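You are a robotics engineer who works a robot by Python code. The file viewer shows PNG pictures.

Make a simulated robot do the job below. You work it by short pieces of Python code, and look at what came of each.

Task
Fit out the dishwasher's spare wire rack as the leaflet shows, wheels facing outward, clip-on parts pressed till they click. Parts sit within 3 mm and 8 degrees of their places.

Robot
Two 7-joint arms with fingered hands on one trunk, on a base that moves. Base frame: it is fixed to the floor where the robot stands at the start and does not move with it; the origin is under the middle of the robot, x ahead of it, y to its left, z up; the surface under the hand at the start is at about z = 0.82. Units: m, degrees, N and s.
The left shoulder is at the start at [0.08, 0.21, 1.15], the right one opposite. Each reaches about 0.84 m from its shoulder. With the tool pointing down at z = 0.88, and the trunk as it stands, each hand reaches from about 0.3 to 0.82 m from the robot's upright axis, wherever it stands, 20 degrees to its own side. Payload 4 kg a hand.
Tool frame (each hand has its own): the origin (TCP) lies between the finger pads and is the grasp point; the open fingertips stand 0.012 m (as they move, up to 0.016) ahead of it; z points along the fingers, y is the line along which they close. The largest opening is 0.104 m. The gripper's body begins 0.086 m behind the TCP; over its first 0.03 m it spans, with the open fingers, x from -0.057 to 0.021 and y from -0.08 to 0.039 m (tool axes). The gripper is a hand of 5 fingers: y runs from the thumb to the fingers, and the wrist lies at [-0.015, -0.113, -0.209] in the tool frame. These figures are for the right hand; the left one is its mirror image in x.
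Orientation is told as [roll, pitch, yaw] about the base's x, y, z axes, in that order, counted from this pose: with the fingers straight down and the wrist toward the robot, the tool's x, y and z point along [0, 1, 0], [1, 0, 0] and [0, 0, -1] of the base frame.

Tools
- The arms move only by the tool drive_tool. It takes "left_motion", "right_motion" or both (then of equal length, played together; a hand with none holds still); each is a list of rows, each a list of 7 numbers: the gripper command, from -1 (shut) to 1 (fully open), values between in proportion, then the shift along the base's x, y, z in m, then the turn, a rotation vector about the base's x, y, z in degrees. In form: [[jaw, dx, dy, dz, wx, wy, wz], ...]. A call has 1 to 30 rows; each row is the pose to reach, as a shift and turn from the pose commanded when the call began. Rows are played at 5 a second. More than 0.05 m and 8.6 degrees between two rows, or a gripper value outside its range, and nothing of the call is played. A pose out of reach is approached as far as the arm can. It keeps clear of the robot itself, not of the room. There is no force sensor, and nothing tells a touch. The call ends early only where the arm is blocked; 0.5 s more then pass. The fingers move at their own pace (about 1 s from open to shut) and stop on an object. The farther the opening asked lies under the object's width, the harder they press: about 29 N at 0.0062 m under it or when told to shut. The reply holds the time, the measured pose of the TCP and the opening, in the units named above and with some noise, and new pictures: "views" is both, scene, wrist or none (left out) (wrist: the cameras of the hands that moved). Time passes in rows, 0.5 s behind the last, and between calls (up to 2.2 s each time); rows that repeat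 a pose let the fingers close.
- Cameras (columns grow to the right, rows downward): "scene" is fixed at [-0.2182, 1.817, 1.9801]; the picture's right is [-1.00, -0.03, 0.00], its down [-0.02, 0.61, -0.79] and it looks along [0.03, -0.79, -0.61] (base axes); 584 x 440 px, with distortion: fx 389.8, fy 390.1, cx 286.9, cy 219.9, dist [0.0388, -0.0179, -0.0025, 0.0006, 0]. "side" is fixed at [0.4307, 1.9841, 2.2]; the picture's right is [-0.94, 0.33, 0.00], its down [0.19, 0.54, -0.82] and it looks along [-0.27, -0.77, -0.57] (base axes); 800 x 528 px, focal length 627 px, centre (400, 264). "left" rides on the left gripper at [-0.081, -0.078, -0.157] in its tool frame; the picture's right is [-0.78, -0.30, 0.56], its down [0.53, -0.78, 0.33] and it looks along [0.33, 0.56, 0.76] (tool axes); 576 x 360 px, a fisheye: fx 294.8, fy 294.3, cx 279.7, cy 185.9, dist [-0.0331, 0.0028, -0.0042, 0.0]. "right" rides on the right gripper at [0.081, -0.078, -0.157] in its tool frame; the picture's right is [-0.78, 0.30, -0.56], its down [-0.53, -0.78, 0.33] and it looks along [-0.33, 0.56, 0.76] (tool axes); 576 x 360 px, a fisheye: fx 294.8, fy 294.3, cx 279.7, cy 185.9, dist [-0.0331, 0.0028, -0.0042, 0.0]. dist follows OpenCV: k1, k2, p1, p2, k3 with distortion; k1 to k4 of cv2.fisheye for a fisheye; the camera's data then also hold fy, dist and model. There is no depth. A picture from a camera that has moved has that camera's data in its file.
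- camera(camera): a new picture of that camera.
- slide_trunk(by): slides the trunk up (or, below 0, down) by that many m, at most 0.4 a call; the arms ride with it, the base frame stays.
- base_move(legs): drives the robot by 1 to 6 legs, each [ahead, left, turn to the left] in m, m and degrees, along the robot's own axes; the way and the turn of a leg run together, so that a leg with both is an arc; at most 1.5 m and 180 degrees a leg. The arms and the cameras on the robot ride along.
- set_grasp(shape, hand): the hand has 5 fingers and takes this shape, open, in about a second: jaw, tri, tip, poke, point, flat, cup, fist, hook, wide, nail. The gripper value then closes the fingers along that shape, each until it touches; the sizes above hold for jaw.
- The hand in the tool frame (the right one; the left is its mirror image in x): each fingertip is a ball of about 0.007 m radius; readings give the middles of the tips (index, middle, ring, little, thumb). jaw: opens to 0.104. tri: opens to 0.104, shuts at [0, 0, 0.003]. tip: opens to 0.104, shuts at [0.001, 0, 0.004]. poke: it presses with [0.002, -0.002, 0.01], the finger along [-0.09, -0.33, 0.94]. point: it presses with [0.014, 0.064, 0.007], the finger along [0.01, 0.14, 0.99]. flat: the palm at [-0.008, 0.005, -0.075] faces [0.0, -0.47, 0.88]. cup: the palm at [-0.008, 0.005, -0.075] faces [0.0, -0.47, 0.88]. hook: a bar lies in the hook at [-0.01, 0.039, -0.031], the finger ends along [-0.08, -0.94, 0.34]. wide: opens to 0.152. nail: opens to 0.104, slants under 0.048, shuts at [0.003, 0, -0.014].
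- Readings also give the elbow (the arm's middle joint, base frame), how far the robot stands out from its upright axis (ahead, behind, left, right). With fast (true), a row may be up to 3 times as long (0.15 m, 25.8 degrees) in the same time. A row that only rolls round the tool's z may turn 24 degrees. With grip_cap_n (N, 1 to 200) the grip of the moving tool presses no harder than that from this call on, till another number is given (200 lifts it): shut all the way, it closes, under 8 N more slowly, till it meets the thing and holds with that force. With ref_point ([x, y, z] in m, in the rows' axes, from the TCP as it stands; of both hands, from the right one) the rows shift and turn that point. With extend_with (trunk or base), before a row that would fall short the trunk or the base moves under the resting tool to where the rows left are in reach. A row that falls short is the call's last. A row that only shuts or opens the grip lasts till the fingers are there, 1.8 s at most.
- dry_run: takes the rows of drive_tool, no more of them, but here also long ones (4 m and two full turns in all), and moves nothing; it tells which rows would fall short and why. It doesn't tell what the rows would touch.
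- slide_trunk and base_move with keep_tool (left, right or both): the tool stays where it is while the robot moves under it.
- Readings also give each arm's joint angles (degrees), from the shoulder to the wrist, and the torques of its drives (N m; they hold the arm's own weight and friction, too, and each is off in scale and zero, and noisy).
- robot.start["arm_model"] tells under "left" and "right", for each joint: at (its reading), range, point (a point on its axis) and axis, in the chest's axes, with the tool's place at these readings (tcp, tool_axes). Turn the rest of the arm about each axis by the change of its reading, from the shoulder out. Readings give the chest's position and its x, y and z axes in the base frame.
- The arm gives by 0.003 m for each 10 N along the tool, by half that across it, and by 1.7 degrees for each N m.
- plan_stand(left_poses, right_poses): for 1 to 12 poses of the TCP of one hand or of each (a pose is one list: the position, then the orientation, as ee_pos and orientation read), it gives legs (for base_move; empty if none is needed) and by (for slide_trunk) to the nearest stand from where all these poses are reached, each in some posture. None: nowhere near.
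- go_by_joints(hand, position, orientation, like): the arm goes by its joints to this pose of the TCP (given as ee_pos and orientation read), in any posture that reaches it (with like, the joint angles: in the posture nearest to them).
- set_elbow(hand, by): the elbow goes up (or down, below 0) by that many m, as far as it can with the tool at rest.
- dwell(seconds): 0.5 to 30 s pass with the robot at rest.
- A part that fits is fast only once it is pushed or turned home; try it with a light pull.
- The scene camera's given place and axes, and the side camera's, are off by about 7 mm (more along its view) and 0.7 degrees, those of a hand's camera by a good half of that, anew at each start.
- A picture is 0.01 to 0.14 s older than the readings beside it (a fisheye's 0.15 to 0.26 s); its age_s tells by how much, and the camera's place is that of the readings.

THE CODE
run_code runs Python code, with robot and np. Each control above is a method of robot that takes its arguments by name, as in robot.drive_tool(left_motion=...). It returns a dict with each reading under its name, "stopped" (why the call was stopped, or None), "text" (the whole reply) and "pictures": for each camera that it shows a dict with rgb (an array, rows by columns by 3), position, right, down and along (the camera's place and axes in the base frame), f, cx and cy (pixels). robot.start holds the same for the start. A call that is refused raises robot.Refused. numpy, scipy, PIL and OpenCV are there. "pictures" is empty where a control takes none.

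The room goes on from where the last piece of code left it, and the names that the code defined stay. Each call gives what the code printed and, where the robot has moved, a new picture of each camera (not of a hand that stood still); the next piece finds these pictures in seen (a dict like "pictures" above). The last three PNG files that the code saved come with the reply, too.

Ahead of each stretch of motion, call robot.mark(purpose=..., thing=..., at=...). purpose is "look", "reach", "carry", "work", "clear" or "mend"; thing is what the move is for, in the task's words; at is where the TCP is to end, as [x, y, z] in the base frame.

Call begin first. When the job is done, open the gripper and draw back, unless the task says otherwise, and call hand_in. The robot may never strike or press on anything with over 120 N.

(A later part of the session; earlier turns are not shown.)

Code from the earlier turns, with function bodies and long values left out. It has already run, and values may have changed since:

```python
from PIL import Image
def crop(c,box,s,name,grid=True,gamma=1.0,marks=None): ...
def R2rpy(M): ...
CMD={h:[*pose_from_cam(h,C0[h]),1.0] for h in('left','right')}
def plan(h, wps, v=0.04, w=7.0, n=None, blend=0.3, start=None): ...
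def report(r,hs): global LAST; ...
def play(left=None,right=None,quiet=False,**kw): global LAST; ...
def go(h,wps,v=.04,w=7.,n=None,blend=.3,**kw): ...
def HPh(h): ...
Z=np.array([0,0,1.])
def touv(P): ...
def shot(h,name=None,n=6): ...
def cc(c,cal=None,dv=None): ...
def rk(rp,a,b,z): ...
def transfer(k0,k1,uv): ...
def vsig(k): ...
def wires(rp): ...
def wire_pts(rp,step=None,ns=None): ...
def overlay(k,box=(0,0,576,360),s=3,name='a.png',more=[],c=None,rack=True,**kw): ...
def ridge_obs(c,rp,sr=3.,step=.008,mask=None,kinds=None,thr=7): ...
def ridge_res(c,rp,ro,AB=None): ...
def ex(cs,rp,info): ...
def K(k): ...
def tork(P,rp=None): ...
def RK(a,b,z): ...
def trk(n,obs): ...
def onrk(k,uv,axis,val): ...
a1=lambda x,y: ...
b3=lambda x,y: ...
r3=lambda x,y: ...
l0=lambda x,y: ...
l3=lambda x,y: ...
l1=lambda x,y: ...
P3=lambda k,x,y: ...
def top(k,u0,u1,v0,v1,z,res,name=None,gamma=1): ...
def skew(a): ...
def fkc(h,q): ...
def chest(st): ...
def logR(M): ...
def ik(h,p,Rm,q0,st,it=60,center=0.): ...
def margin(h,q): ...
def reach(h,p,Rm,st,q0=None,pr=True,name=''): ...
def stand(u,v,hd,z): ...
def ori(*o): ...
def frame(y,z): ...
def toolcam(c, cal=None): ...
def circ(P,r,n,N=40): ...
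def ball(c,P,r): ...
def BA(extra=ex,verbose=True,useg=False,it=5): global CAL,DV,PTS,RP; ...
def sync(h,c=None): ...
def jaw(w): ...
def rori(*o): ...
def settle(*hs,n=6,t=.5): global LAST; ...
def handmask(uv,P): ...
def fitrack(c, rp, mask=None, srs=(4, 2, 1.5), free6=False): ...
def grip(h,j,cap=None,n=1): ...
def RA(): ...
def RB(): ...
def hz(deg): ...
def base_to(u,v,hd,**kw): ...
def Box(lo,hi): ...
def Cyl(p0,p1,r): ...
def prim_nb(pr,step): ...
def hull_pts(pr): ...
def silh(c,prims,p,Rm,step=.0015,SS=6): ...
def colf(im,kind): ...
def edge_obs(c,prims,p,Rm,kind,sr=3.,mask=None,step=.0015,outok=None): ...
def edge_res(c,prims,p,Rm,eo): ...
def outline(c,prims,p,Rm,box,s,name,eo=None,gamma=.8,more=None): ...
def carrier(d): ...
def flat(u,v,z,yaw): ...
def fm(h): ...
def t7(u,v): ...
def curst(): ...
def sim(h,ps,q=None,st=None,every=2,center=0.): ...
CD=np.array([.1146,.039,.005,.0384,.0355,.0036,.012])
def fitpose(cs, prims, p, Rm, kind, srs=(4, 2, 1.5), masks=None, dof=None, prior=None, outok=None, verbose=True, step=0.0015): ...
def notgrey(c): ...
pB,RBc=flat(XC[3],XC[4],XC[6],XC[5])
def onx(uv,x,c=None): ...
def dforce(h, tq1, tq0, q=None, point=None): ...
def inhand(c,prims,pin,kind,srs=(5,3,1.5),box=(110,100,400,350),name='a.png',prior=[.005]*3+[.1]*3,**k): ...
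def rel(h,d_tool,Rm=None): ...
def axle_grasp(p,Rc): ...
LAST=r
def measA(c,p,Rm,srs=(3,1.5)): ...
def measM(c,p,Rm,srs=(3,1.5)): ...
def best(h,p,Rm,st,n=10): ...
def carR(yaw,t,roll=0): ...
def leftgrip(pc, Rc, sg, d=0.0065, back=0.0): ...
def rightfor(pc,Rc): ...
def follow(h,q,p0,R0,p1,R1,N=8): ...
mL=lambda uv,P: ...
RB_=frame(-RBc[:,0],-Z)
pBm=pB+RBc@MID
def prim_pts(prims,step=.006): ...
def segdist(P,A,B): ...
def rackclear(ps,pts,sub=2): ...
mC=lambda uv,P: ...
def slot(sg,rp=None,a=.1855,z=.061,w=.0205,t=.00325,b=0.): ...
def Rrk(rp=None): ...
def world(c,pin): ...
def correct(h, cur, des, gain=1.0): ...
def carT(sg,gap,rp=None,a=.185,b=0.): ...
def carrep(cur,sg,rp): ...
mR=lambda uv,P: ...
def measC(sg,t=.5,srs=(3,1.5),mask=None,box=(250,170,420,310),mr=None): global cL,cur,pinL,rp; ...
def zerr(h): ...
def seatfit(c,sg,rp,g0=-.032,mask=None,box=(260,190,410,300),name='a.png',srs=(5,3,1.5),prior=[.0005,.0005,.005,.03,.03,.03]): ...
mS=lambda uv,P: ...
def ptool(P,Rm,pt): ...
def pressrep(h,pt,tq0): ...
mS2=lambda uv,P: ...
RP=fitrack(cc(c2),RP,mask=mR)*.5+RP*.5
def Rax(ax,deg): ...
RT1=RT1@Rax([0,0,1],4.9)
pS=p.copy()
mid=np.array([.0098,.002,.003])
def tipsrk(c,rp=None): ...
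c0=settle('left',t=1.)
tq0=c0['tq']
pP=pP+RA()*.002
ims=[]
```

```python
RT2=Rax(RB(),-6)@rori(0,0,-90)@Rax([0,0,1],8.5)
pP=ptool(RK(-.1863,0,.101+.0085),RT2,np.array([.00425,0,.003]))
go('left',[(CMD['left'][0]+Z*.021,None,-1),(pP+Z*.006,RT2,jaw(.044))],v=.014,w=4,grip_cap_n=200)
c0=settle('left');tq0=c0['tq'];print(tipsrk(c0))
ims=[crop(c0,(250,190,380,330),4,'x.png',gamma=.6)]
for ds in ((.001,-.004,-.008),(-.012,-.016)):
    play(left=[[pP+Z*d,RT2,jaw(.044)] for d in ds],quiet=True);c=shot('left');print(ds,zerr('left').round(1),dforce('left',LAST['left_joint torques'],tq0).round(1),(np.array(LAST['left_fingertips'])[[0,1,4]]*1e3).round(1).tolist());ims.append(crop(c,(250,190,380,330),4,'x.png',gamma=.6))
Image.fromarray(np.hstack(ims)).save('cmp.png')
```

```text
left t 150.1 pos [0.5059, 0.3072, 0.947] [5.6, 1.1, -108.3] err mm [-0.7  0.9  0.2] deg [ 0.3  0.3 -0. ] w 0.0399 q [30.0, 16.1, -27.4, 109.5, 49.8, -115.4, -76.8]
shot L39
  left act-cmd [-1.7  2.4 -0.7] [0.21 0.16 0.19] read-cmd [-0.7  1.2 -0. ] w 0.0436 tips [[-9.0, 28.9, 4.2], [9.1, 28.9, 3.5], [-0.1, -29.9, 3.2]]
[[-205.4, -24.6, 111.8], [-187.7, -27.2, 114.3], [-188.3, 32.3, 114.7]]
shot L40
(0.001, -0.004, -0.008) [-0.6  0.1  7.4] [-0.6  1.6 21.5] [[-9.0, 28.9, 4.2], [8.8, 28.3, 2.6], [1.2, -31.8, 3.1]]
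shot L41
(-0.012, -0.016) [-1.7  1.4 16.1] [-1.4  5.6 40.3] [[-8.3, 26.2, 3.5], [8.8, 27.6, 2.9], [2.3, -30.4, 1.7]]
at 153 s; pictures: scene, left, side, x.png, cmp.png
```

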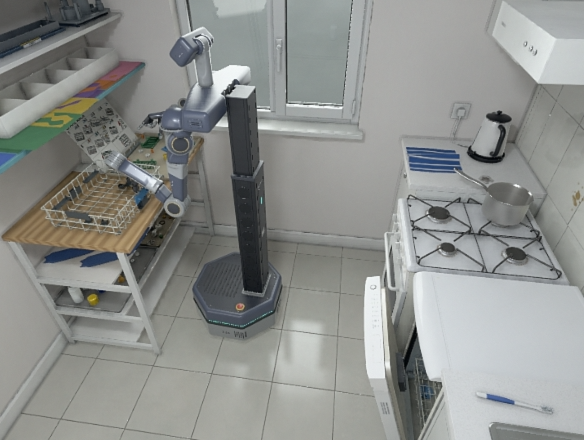

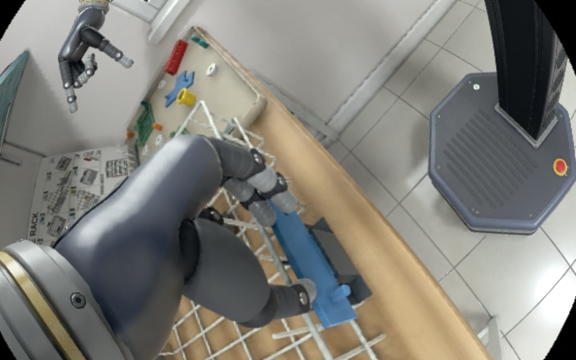

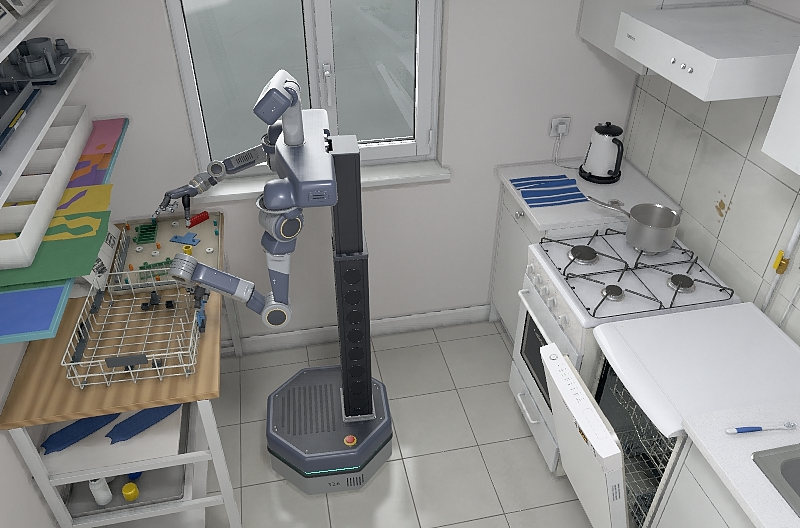

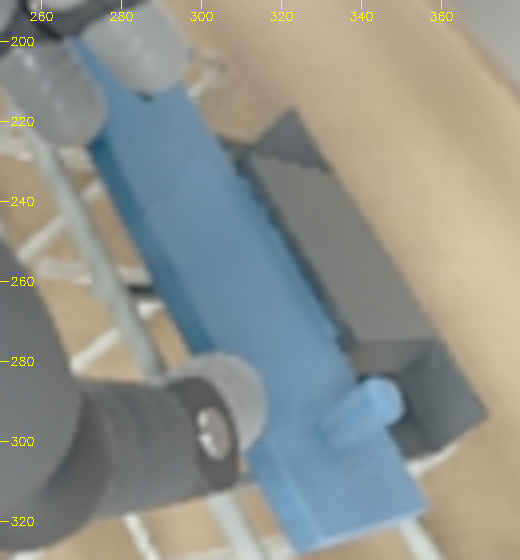

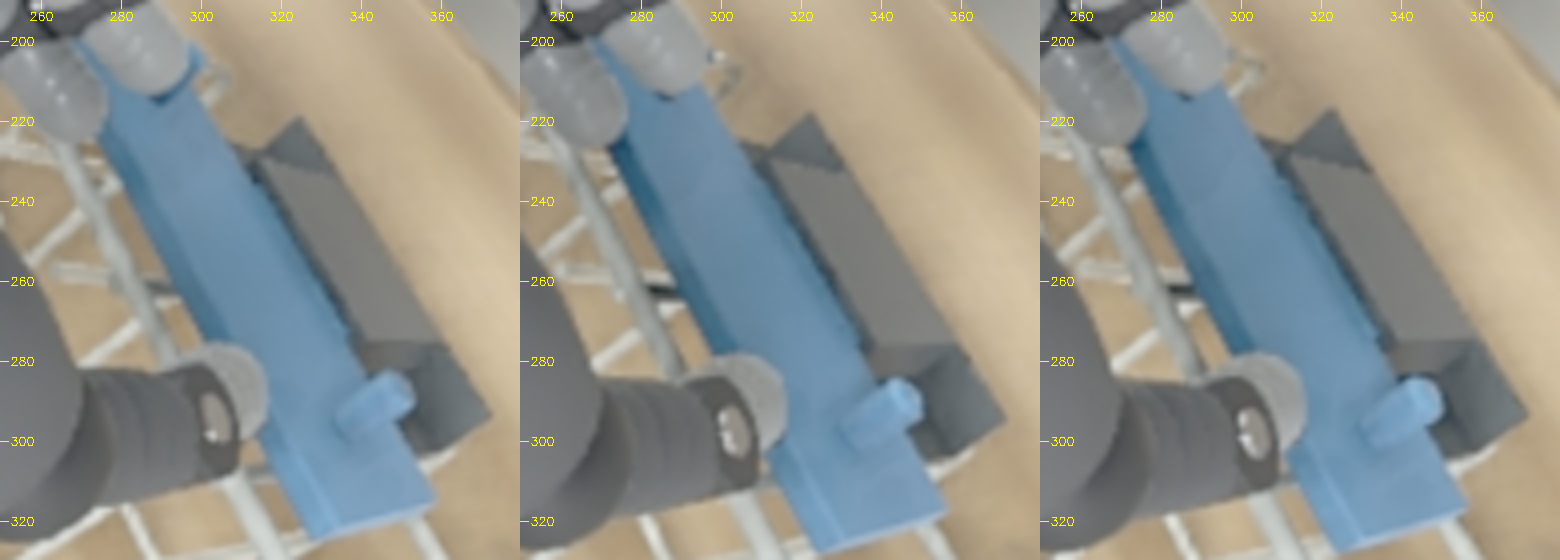

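```python
pS2=pS+Z*.001-RB()*.0005
go('left',[(pP+Z*.008,RT2,jaw(.06)),(pS2+Z*.036-RA()*.003,RT1,jaw(.1)),(pS2,RT1,jaw(.1))],v=.016,w=4)
grip('left',-1,6)
c0=settle('left');tq0=c0['tq'];print(tipsrk(c0))
ims=[crop(c0,(260,205,340,305),5,'x.png',gamma=.6)]
for d in (.0015,.003,.0045):
    play(left=[[pS2+Z*d,RT1,-1]],quiet=True);c=shot('left');print(d,zerr('left').round(1),dforce('left',LAST['left_joint torques'],tq0).round(1),(np.array(LAST['left_fingertips'])[[0,1,4]]*1e3).round(1).tolist());ims.append(crop(c,(260,205,340,305),5,'x.png',gamma=.6))
Image.fromarray(np.hstack(ims)).save('cmp.png')
```

```text
left t 154.7 pos [0.4957, 0.3054, 0.9095] [11.5, 1.2, -104.5] err mm [-2.  -0.6 -0.8] deg [0.3 0.4 0.1] w 0.0964 q [32.5, 3.5, -26.8, 113.3, 40.8, -106.6, -87.5]
left t 156.0 pos [0.4954, 0.3052, 0.9093] [11.5, 1.2, -104.5] err mm [-2.3 -0.8 -1. ] deg [0.3 0.4 0.1] w 0.0818 q [32.5, 3.4, -26.8, 113.3, 40.7, -106.6, -87.6]
shot L42
  left act-cmd [-1.9 -1.  -0.3] [0.14 0.28 0.2 ] read-cmd [-2.3 -0.7 -1. ] w 0.0776 tips [[-9.3, 31.9, 3.4], [8.5, 48.0, 4.4], [0.0, -53.0, 3.4]]
[[-212.3, -33.5, 75.4], [-196.0, -51.0, 77.7], [-196.4, 50.4, 78.9]]
shot L43
0.0015 [-0.8  0.3 -1.6] [-0.1 -0.2  0.1] [[-9.2, 19.1, 4.5], [8.8, 48.9, 3.6], [0.0, -53.0, 3.4]]
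shot L44
0.003 [-2.   0.6 -2.1] [ 0.  -0.  -0.3] [[-8.9, 5.9, 4.8], [8.8, 48.9, 3.6], [0.0, -53.0, 3.4]]
shot L45
0.0045 [-0.7  0.2 -1.6] [ 0.4  1.  -1.2] [[-8.8, 2.6, 2.8], [8.4, 47.6, 3.7], [0.8, -50.1, 2.1]]
at 159 s; pictures: scene, left, side, x.png, cmp.png
```

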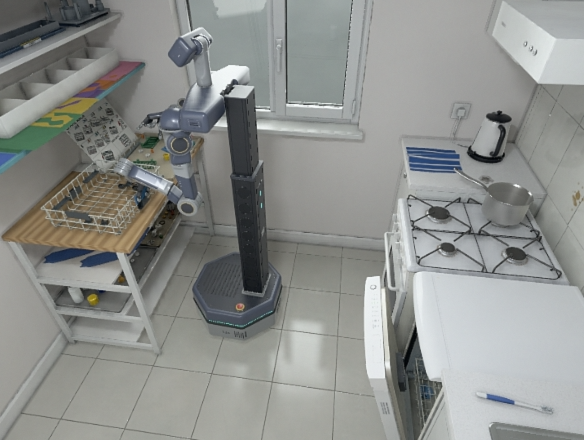

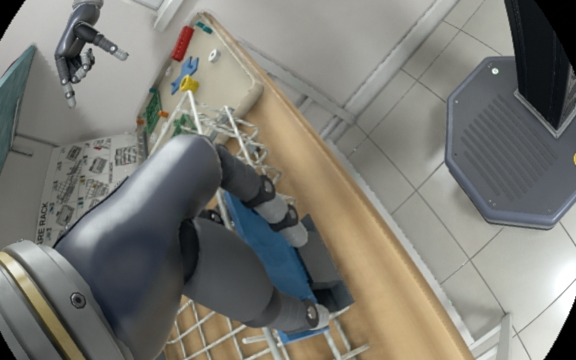

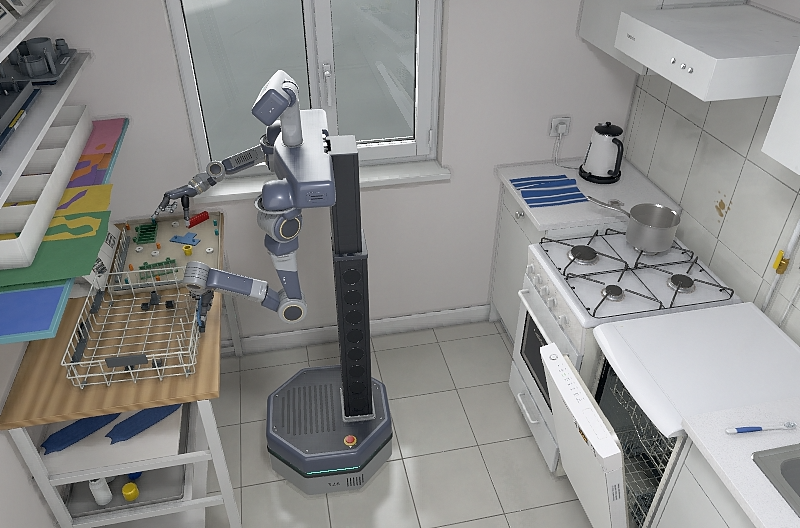

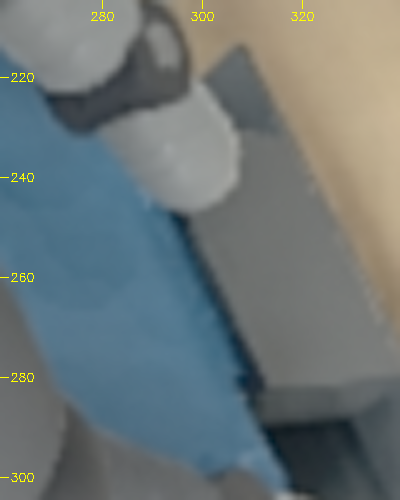

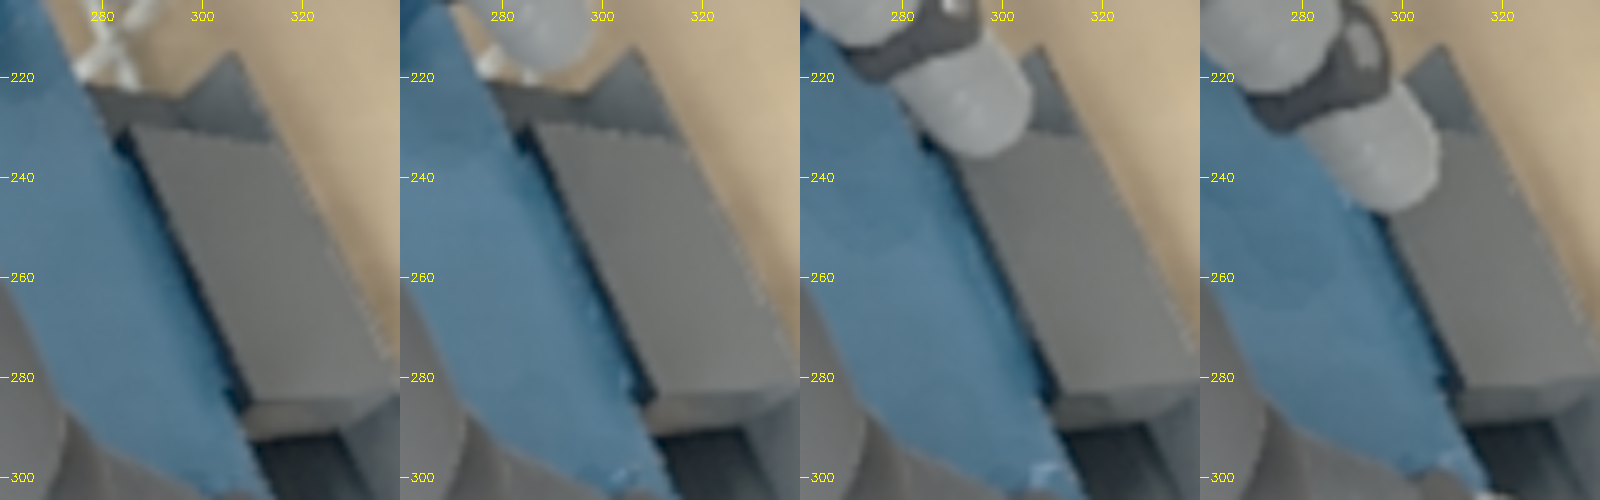

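```python
c0=settle('left');tq0=c0['tq'];print(tipsrk(c0))
ims=[crop(c0,(270,215,340,335),5,'x.png',gamma=.6)]
for d in (.006,.0075,.009):
    play(left=[[pS2+Z*d,RT1,-1]],quiet=True);c=shot('left');print(d,zerr('left').round(1),dforce('left',LAST['left_joint torques'],tq0).round(1),(np.array(LAST['left_fingertips'])[[0,1,4]]*1e3).round(1).tolist());ims.append(crop(c,(270,215,340,335),5,'x.png',gamma=.6))
Image.fromarray(np.hstack(ims)).save('cmp.png')
```

```text
shot L46
  left act-cmd [-1.4  0.3 -1.3] [0.15 0.18 0.13] read-cmd [-0.7  0.2 -1.6] w 0.0645 tips [[-8.8, 2.6, 2.8], [8.4, 47.6, 3.7], [0.1, -49.8, 3.8]]
[[-209.3, -2.9, 80.2], [-196.0, -49.2, 81.9], [-196.1, 48.5, 82.1]]
shot L47
0.006 [-0.8  2.  -0.5] [ 0.4 -0.5 -0.6] [[-8.8, 2.6, 2.8], [8.4, 47.6, 3.7], [0.1, -49.8, 3.8]]
shot L48
0.0075 [-1.   1.9 -0.2] [-0.2 -0.6 -0.5] [[-8.8, 2.6, 2.8], [8.4, 47.6, 3.7], [0.1, -49.8, 3.8]]
shot L49
0.009 [-1.1  2.  -1.2] [ 0.3 -1.2 -0.9] [[-8.8, 2.6, 2.8], [8.4, 47.6, 3.7], [0.1, -49.8, 3.8]]
at 160 s; pictures: scene, left, side, x.png, cmp.png
```

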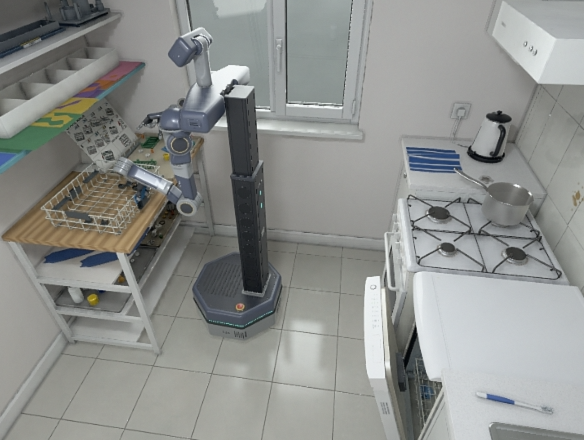

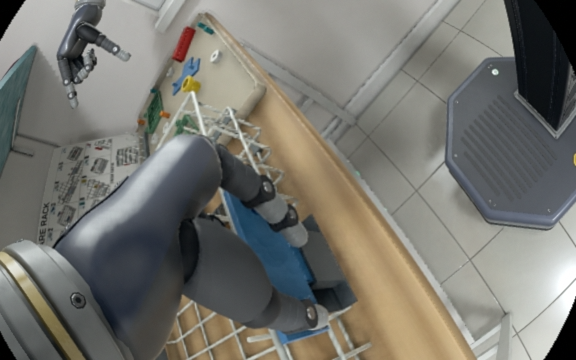

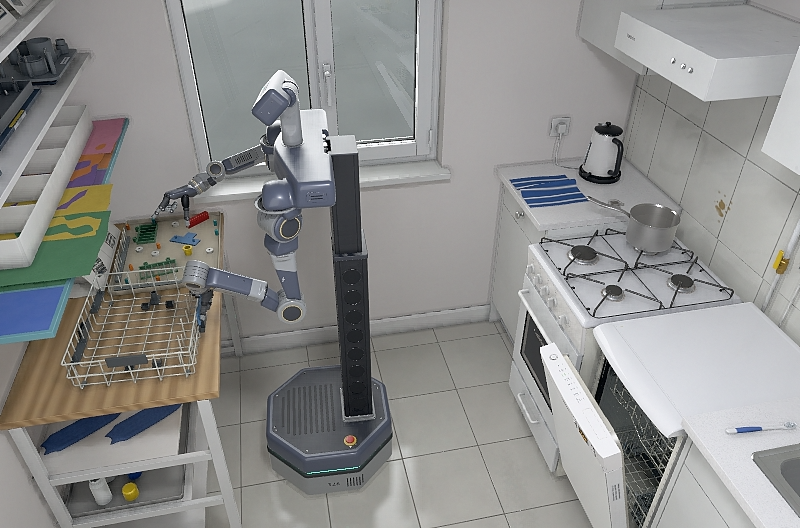

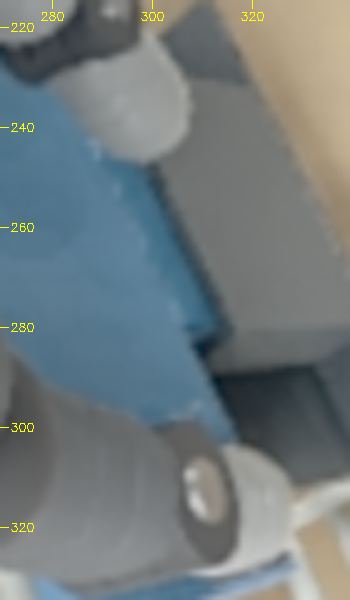

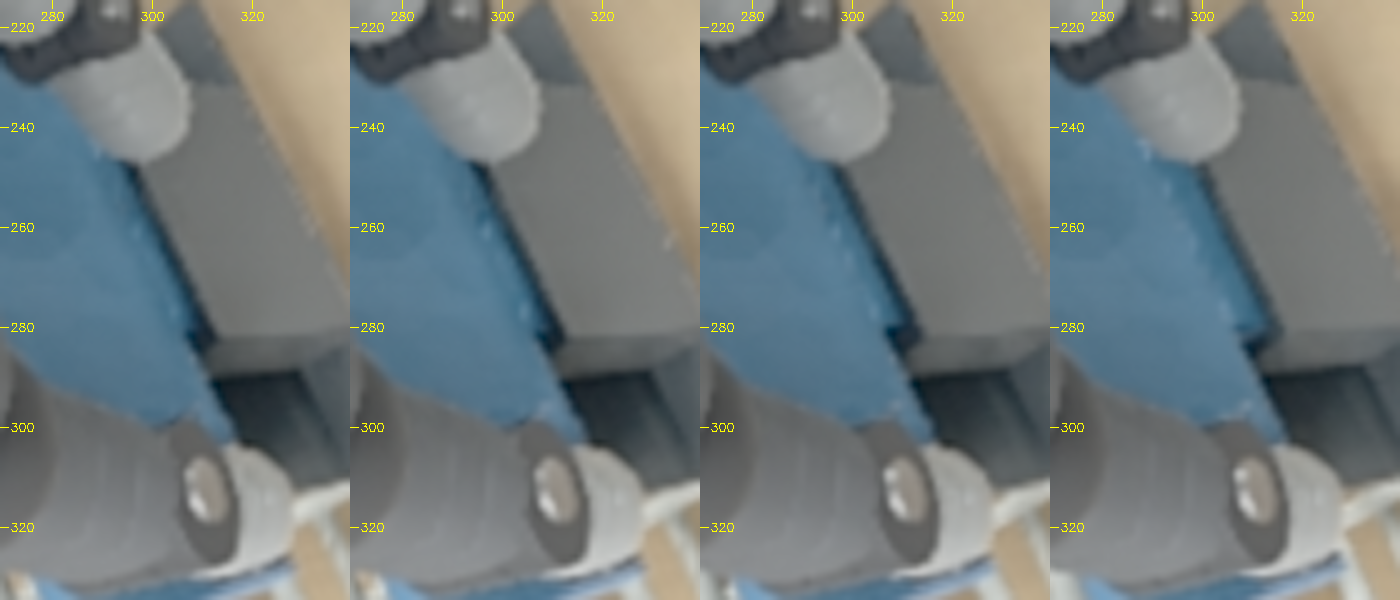

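```python
robot.mark(purpose='clear',thing='first wheel carrier',at=(pS2+Z*.08).tolist())
play(left=[[pS2+Z*.005,RT1,-1],[pS2+Z*.002,RT1,-1],[pS2+Z*.002,RT1,jaw(.1)]],grip_cap_n=200,quiet=True)
print(LAST['left_grip_width'],LAST['left_fingertips'])
def fkw(h,q,st=None):
    cp,C=chest(st or curst());t,T,P,AX=fkc(h,np.radians(q));return C@t+cp,C@T,P@C.T+cp
pH=pBm+Z*.11
q1,e,P=ik('right',pH,RB_,np.array([62,40,-48,88,20,-75,15.]),curst());print(q1.round(0),e,touv(P[3]).round(2))
q0=np.array(LAST['right_joint angles'])
for s in np.linspace(0,1,8):
    p,Rm,P=fkw('right',q0+(q1-q0)*s);print(touv(p).round(3),R2rpy(Rm).round(0),touv(P[3]).round(2),touv(P[5]).round(2))
```

```text
0.1014 [[-0.0089, 0.0564, 0.0028], [0.0094, 0.0578, 0.0037], [0.0256, -0.0072, -0.0563], [0.0372, -0.0076, -0.0627], [0.001, -0.0579, 0.0015]]
[ 64.  34. -50.  91.  18. -77.  15.] 1.3739501930022961e-05 [ 0.2  -0.11  1.02]
[ 0.568 -0.025  1.037] [ 24. -28.   1.] [ 0.11 -0.24  1.19] [ 0.39 -0.14  1.15]
[ 0.585 -0.019  1.044] [ 18. -29.   7.] [ 0.13 -0.24  1.16] [ 0.42 -0.14  1.16]
[ 0.603 -0.028  1.044] [ 13. -27.   9.] [ 0.15 -0.22  1.13] [ 0.43 -0.14  1.17]
[ 0.619 -0.052  1.038] [  8. -24.   7.] [ 0.16 -0.21  1.11] [ 0.45 -0.14  1.18]
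[ 0.628 -0.088  1.025] [  6. -20.   0.] [ 0.18 -0.19  1.08] [ 0.46 -0.14  1.18]
[ 0.625 -0.13   1.005] [  4. -15. -10.] [ 0.19 -0.16  1.06] [ 0.46 -0.15  1.18]
[ 0.606 -0.172  0.975] [  3.  -8. -22.] [ 0.19 -0.14  1.04] [ 0.46 -0.16  1.17]
[ 0.569 -0.209  0.939] [ -0.   0. -36.] [ 0.2  -0.11  1.02] [ 0.46 -0.17  1.15]
at 162 s; pictures: scene, left, side
```

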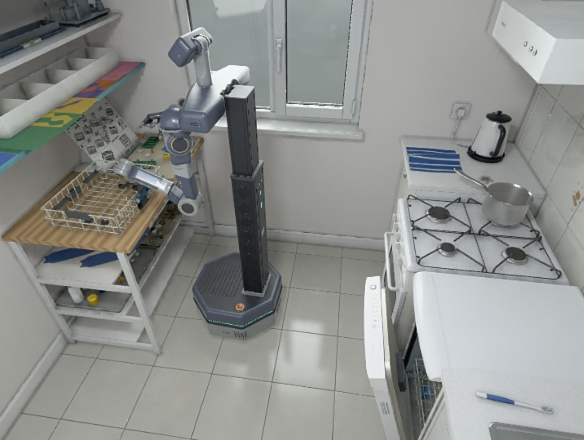

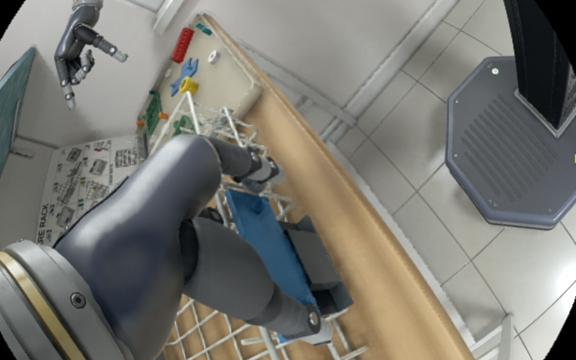

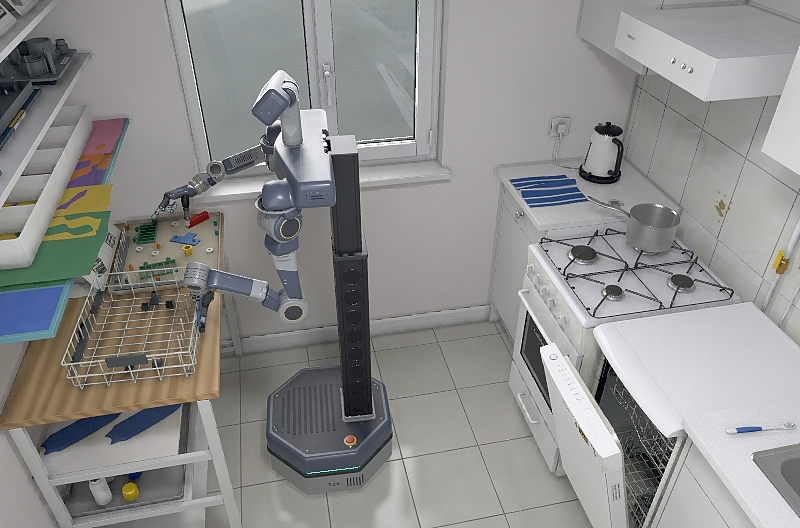

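```python
def gj(h,p,Rm,like=None):
    kw={} if like is None else dict(like=[float(x) for x in like])
    r=robot.go_by_joints(hand=h,position=[float(x) for x in p],orientation=[float(x) for x in R2rpy(Rm)],**kw)
    CMD[h][0]=np.array(p,float);CMD[h][1]=Rm;report(r,[h]);return r
pH=pBm+Z*.06
robot.mark(purpose='reach',thing='second wheel carrier',at=(pBm+Z*.011).tolist())
gj('right',pH,RB_,q1)
c=settle('right')
p_,R_,cur=measM(c,pB,RBc,srs=(5,3,1.5))
outline(cc(c),carrier(CD),p_,R_,(160,120,400,360),5,'a.png')
print(p_-pB)
```

```text
right t 165.0 pos [0.5419, -0.2693, 0.8884] [-0.1, 0.1, -36.0] err mm [-0.8 -0.3 -0.5] deg [-0.   0.1 -0. ] w 0.102 q [64.2, 28.4, -48.5, 87.0, 14.1, -69.2, 12.1]
shot R32
  right act-cmd [ 1.9 -0.2 -0.7] [-0.14  0.12 -0.03] read-cmd [-0.3 -0.1  0. ] w 0.102 tips [[1.1, 56.9, 3.6], [-7.8, -3.8, -47.3], [-0.3, -60.3, 1.7]]
fit n [215] med 0.13 d mm [-1.6  1.   0.2] deg [0.  0.  0.4] sd [0.05 0.1  0.19 1.11]
mid in tool [-0.9 -3.4 59.1] e1 [-0.007 -1.     0.   ]
[-0.00159014  0.00098683  0.00023183]
at 166 s; pictures: scene, right, left, side, a.png
```

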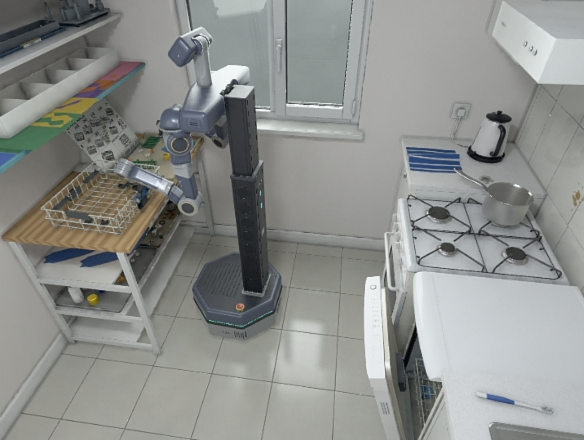

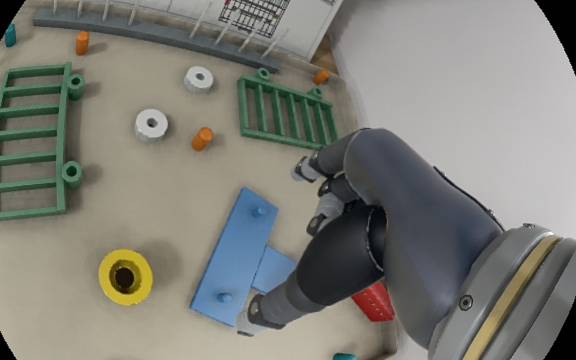

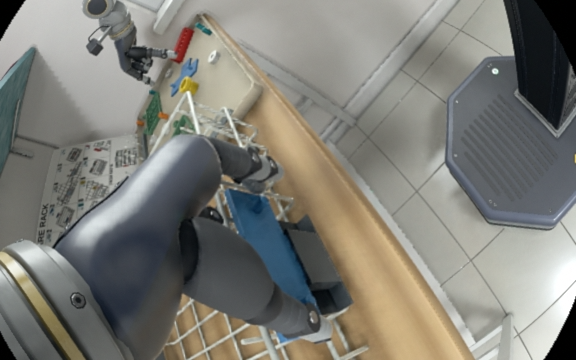

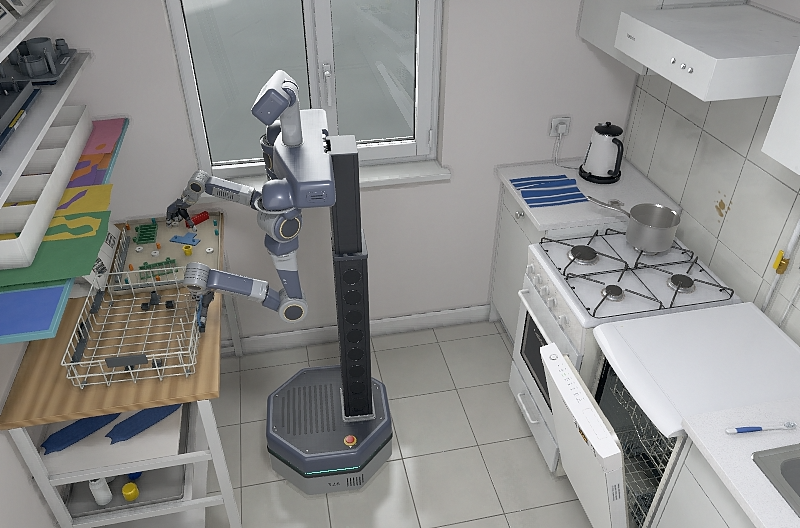

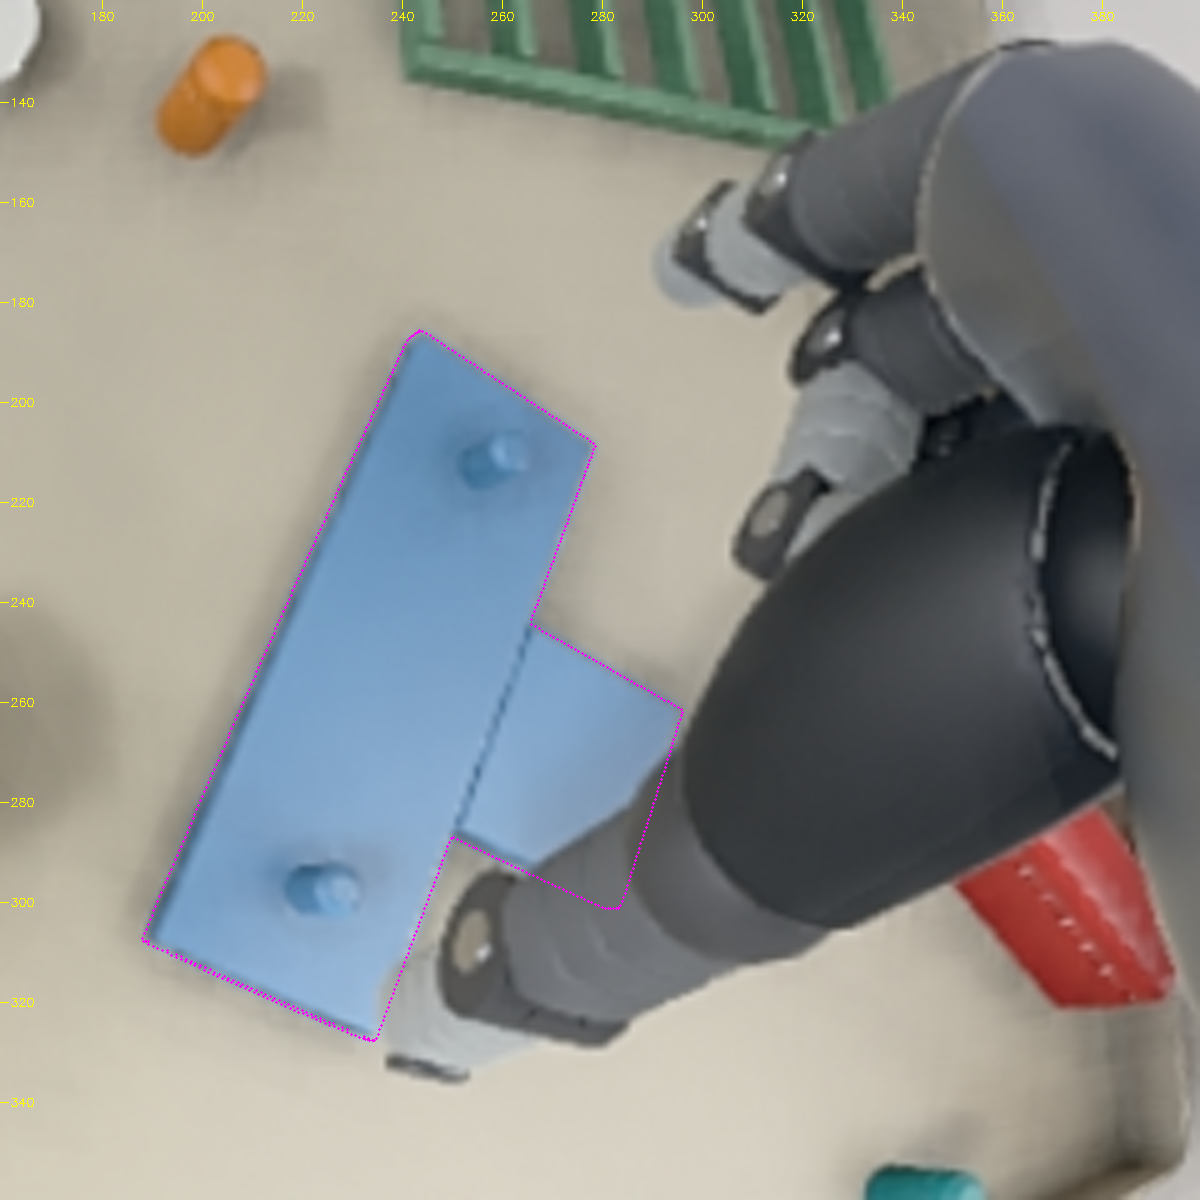

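```python
pr=rel('right',[-.0009,-.0026,.0478])
psR=plan('right',[(rel('right',[-.0009,-.0026,.03]),None,jaw(.098)),(pr,None,jaw(.096),.008)],v=.02)
psL=plan('left',[(CMD['left'][0]-RT1[:,2]*.05,None,jaw(.1))],n=len(psR))
play(left=psL,right=psR)
cR,cL=settle('right','left')
p_,R_,cur=measM(cR,p_,R_)
outline(cc(cR),carrier(CD),p_,R_,(160,120,400,360),5,'a.png',more=[ball(cc(cR),cR['pose'][0]+cR['pose'][1]@t,.007) for t in cR['tips'][[0,4]]]);
cur=seatfit(cL,-1,RP,g0=-.035,mask=lambda uv,P:(uv[:,0]>300),box=(250,170,400,340),name='b.png',prior=[.001,.001,.005,.03,.03,.03])
```

```text
left t 167.8 pos [0.4871, 0.3079, 0.9595] [11.7, 1.0, -104.8] err mm [-0.4  0.1 -1.8] deg [ 0.   0.3 -0.2] w 0.098 q [31.5, 8.5, -25.9, 120.0, 46.1, -114.1, -78.8]
right t 167.8 pos [0.5396, -0.2693, 0.8423] [-0.2, -0.1, -36.0] err mm [-0.4 -1.1  1.2] deg [-0.2  0.  -0. ] w 0.0947 q [64.6, 24.6, -48.9, 81.6, 12.1, -61.2, 10.2]
shot R33
  right act-cmd [ 1.1 -0.9  1.1] [-0.27  0.04 -0.02] read-cmd [-0.4 -1.2  1.2] w 0.0947 tips [[0.8, 54.8, 3.0], [-7.8, -3.8, -47.3], [0.4, -56.2, 2.6]]
shot L50
  left act-cmd [-0.4  1.1 -1.7] [-0.08  0.15 -0.21] read-cmd [-0.4  0.  -1.8] w 0.098 tips [[-8.9, 56.4, 2.8], [9.0, 57.2, 4.2], [1.0, -57.9, 1.5]]
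fit n [141] med 0.13 d mm [-1.  -0.3 -0.3] deg [ 0.   0.  -0.1] sd [0.06 0.11 0.19 1.03]
mid in tool [ 0.1 -1.2 13.3] e1 [-0.005 -1.    -0.002]
fit n [90] med 0.43 d mm [-0.2 -0.5  1.5] deg [-1.9  0.9 -1.3] sd [ 0.48  0.35  0.76 19.68  8.51 13.1 ]
tongue tip (a,b,z) [-185.5   -1.8   27.5] top [-184.7    0.8  102.5] rot about a,b,z [-2.   0.6 -1.3]
at 168 s; pictures: scene, right, left, side, a.png, b.png
```

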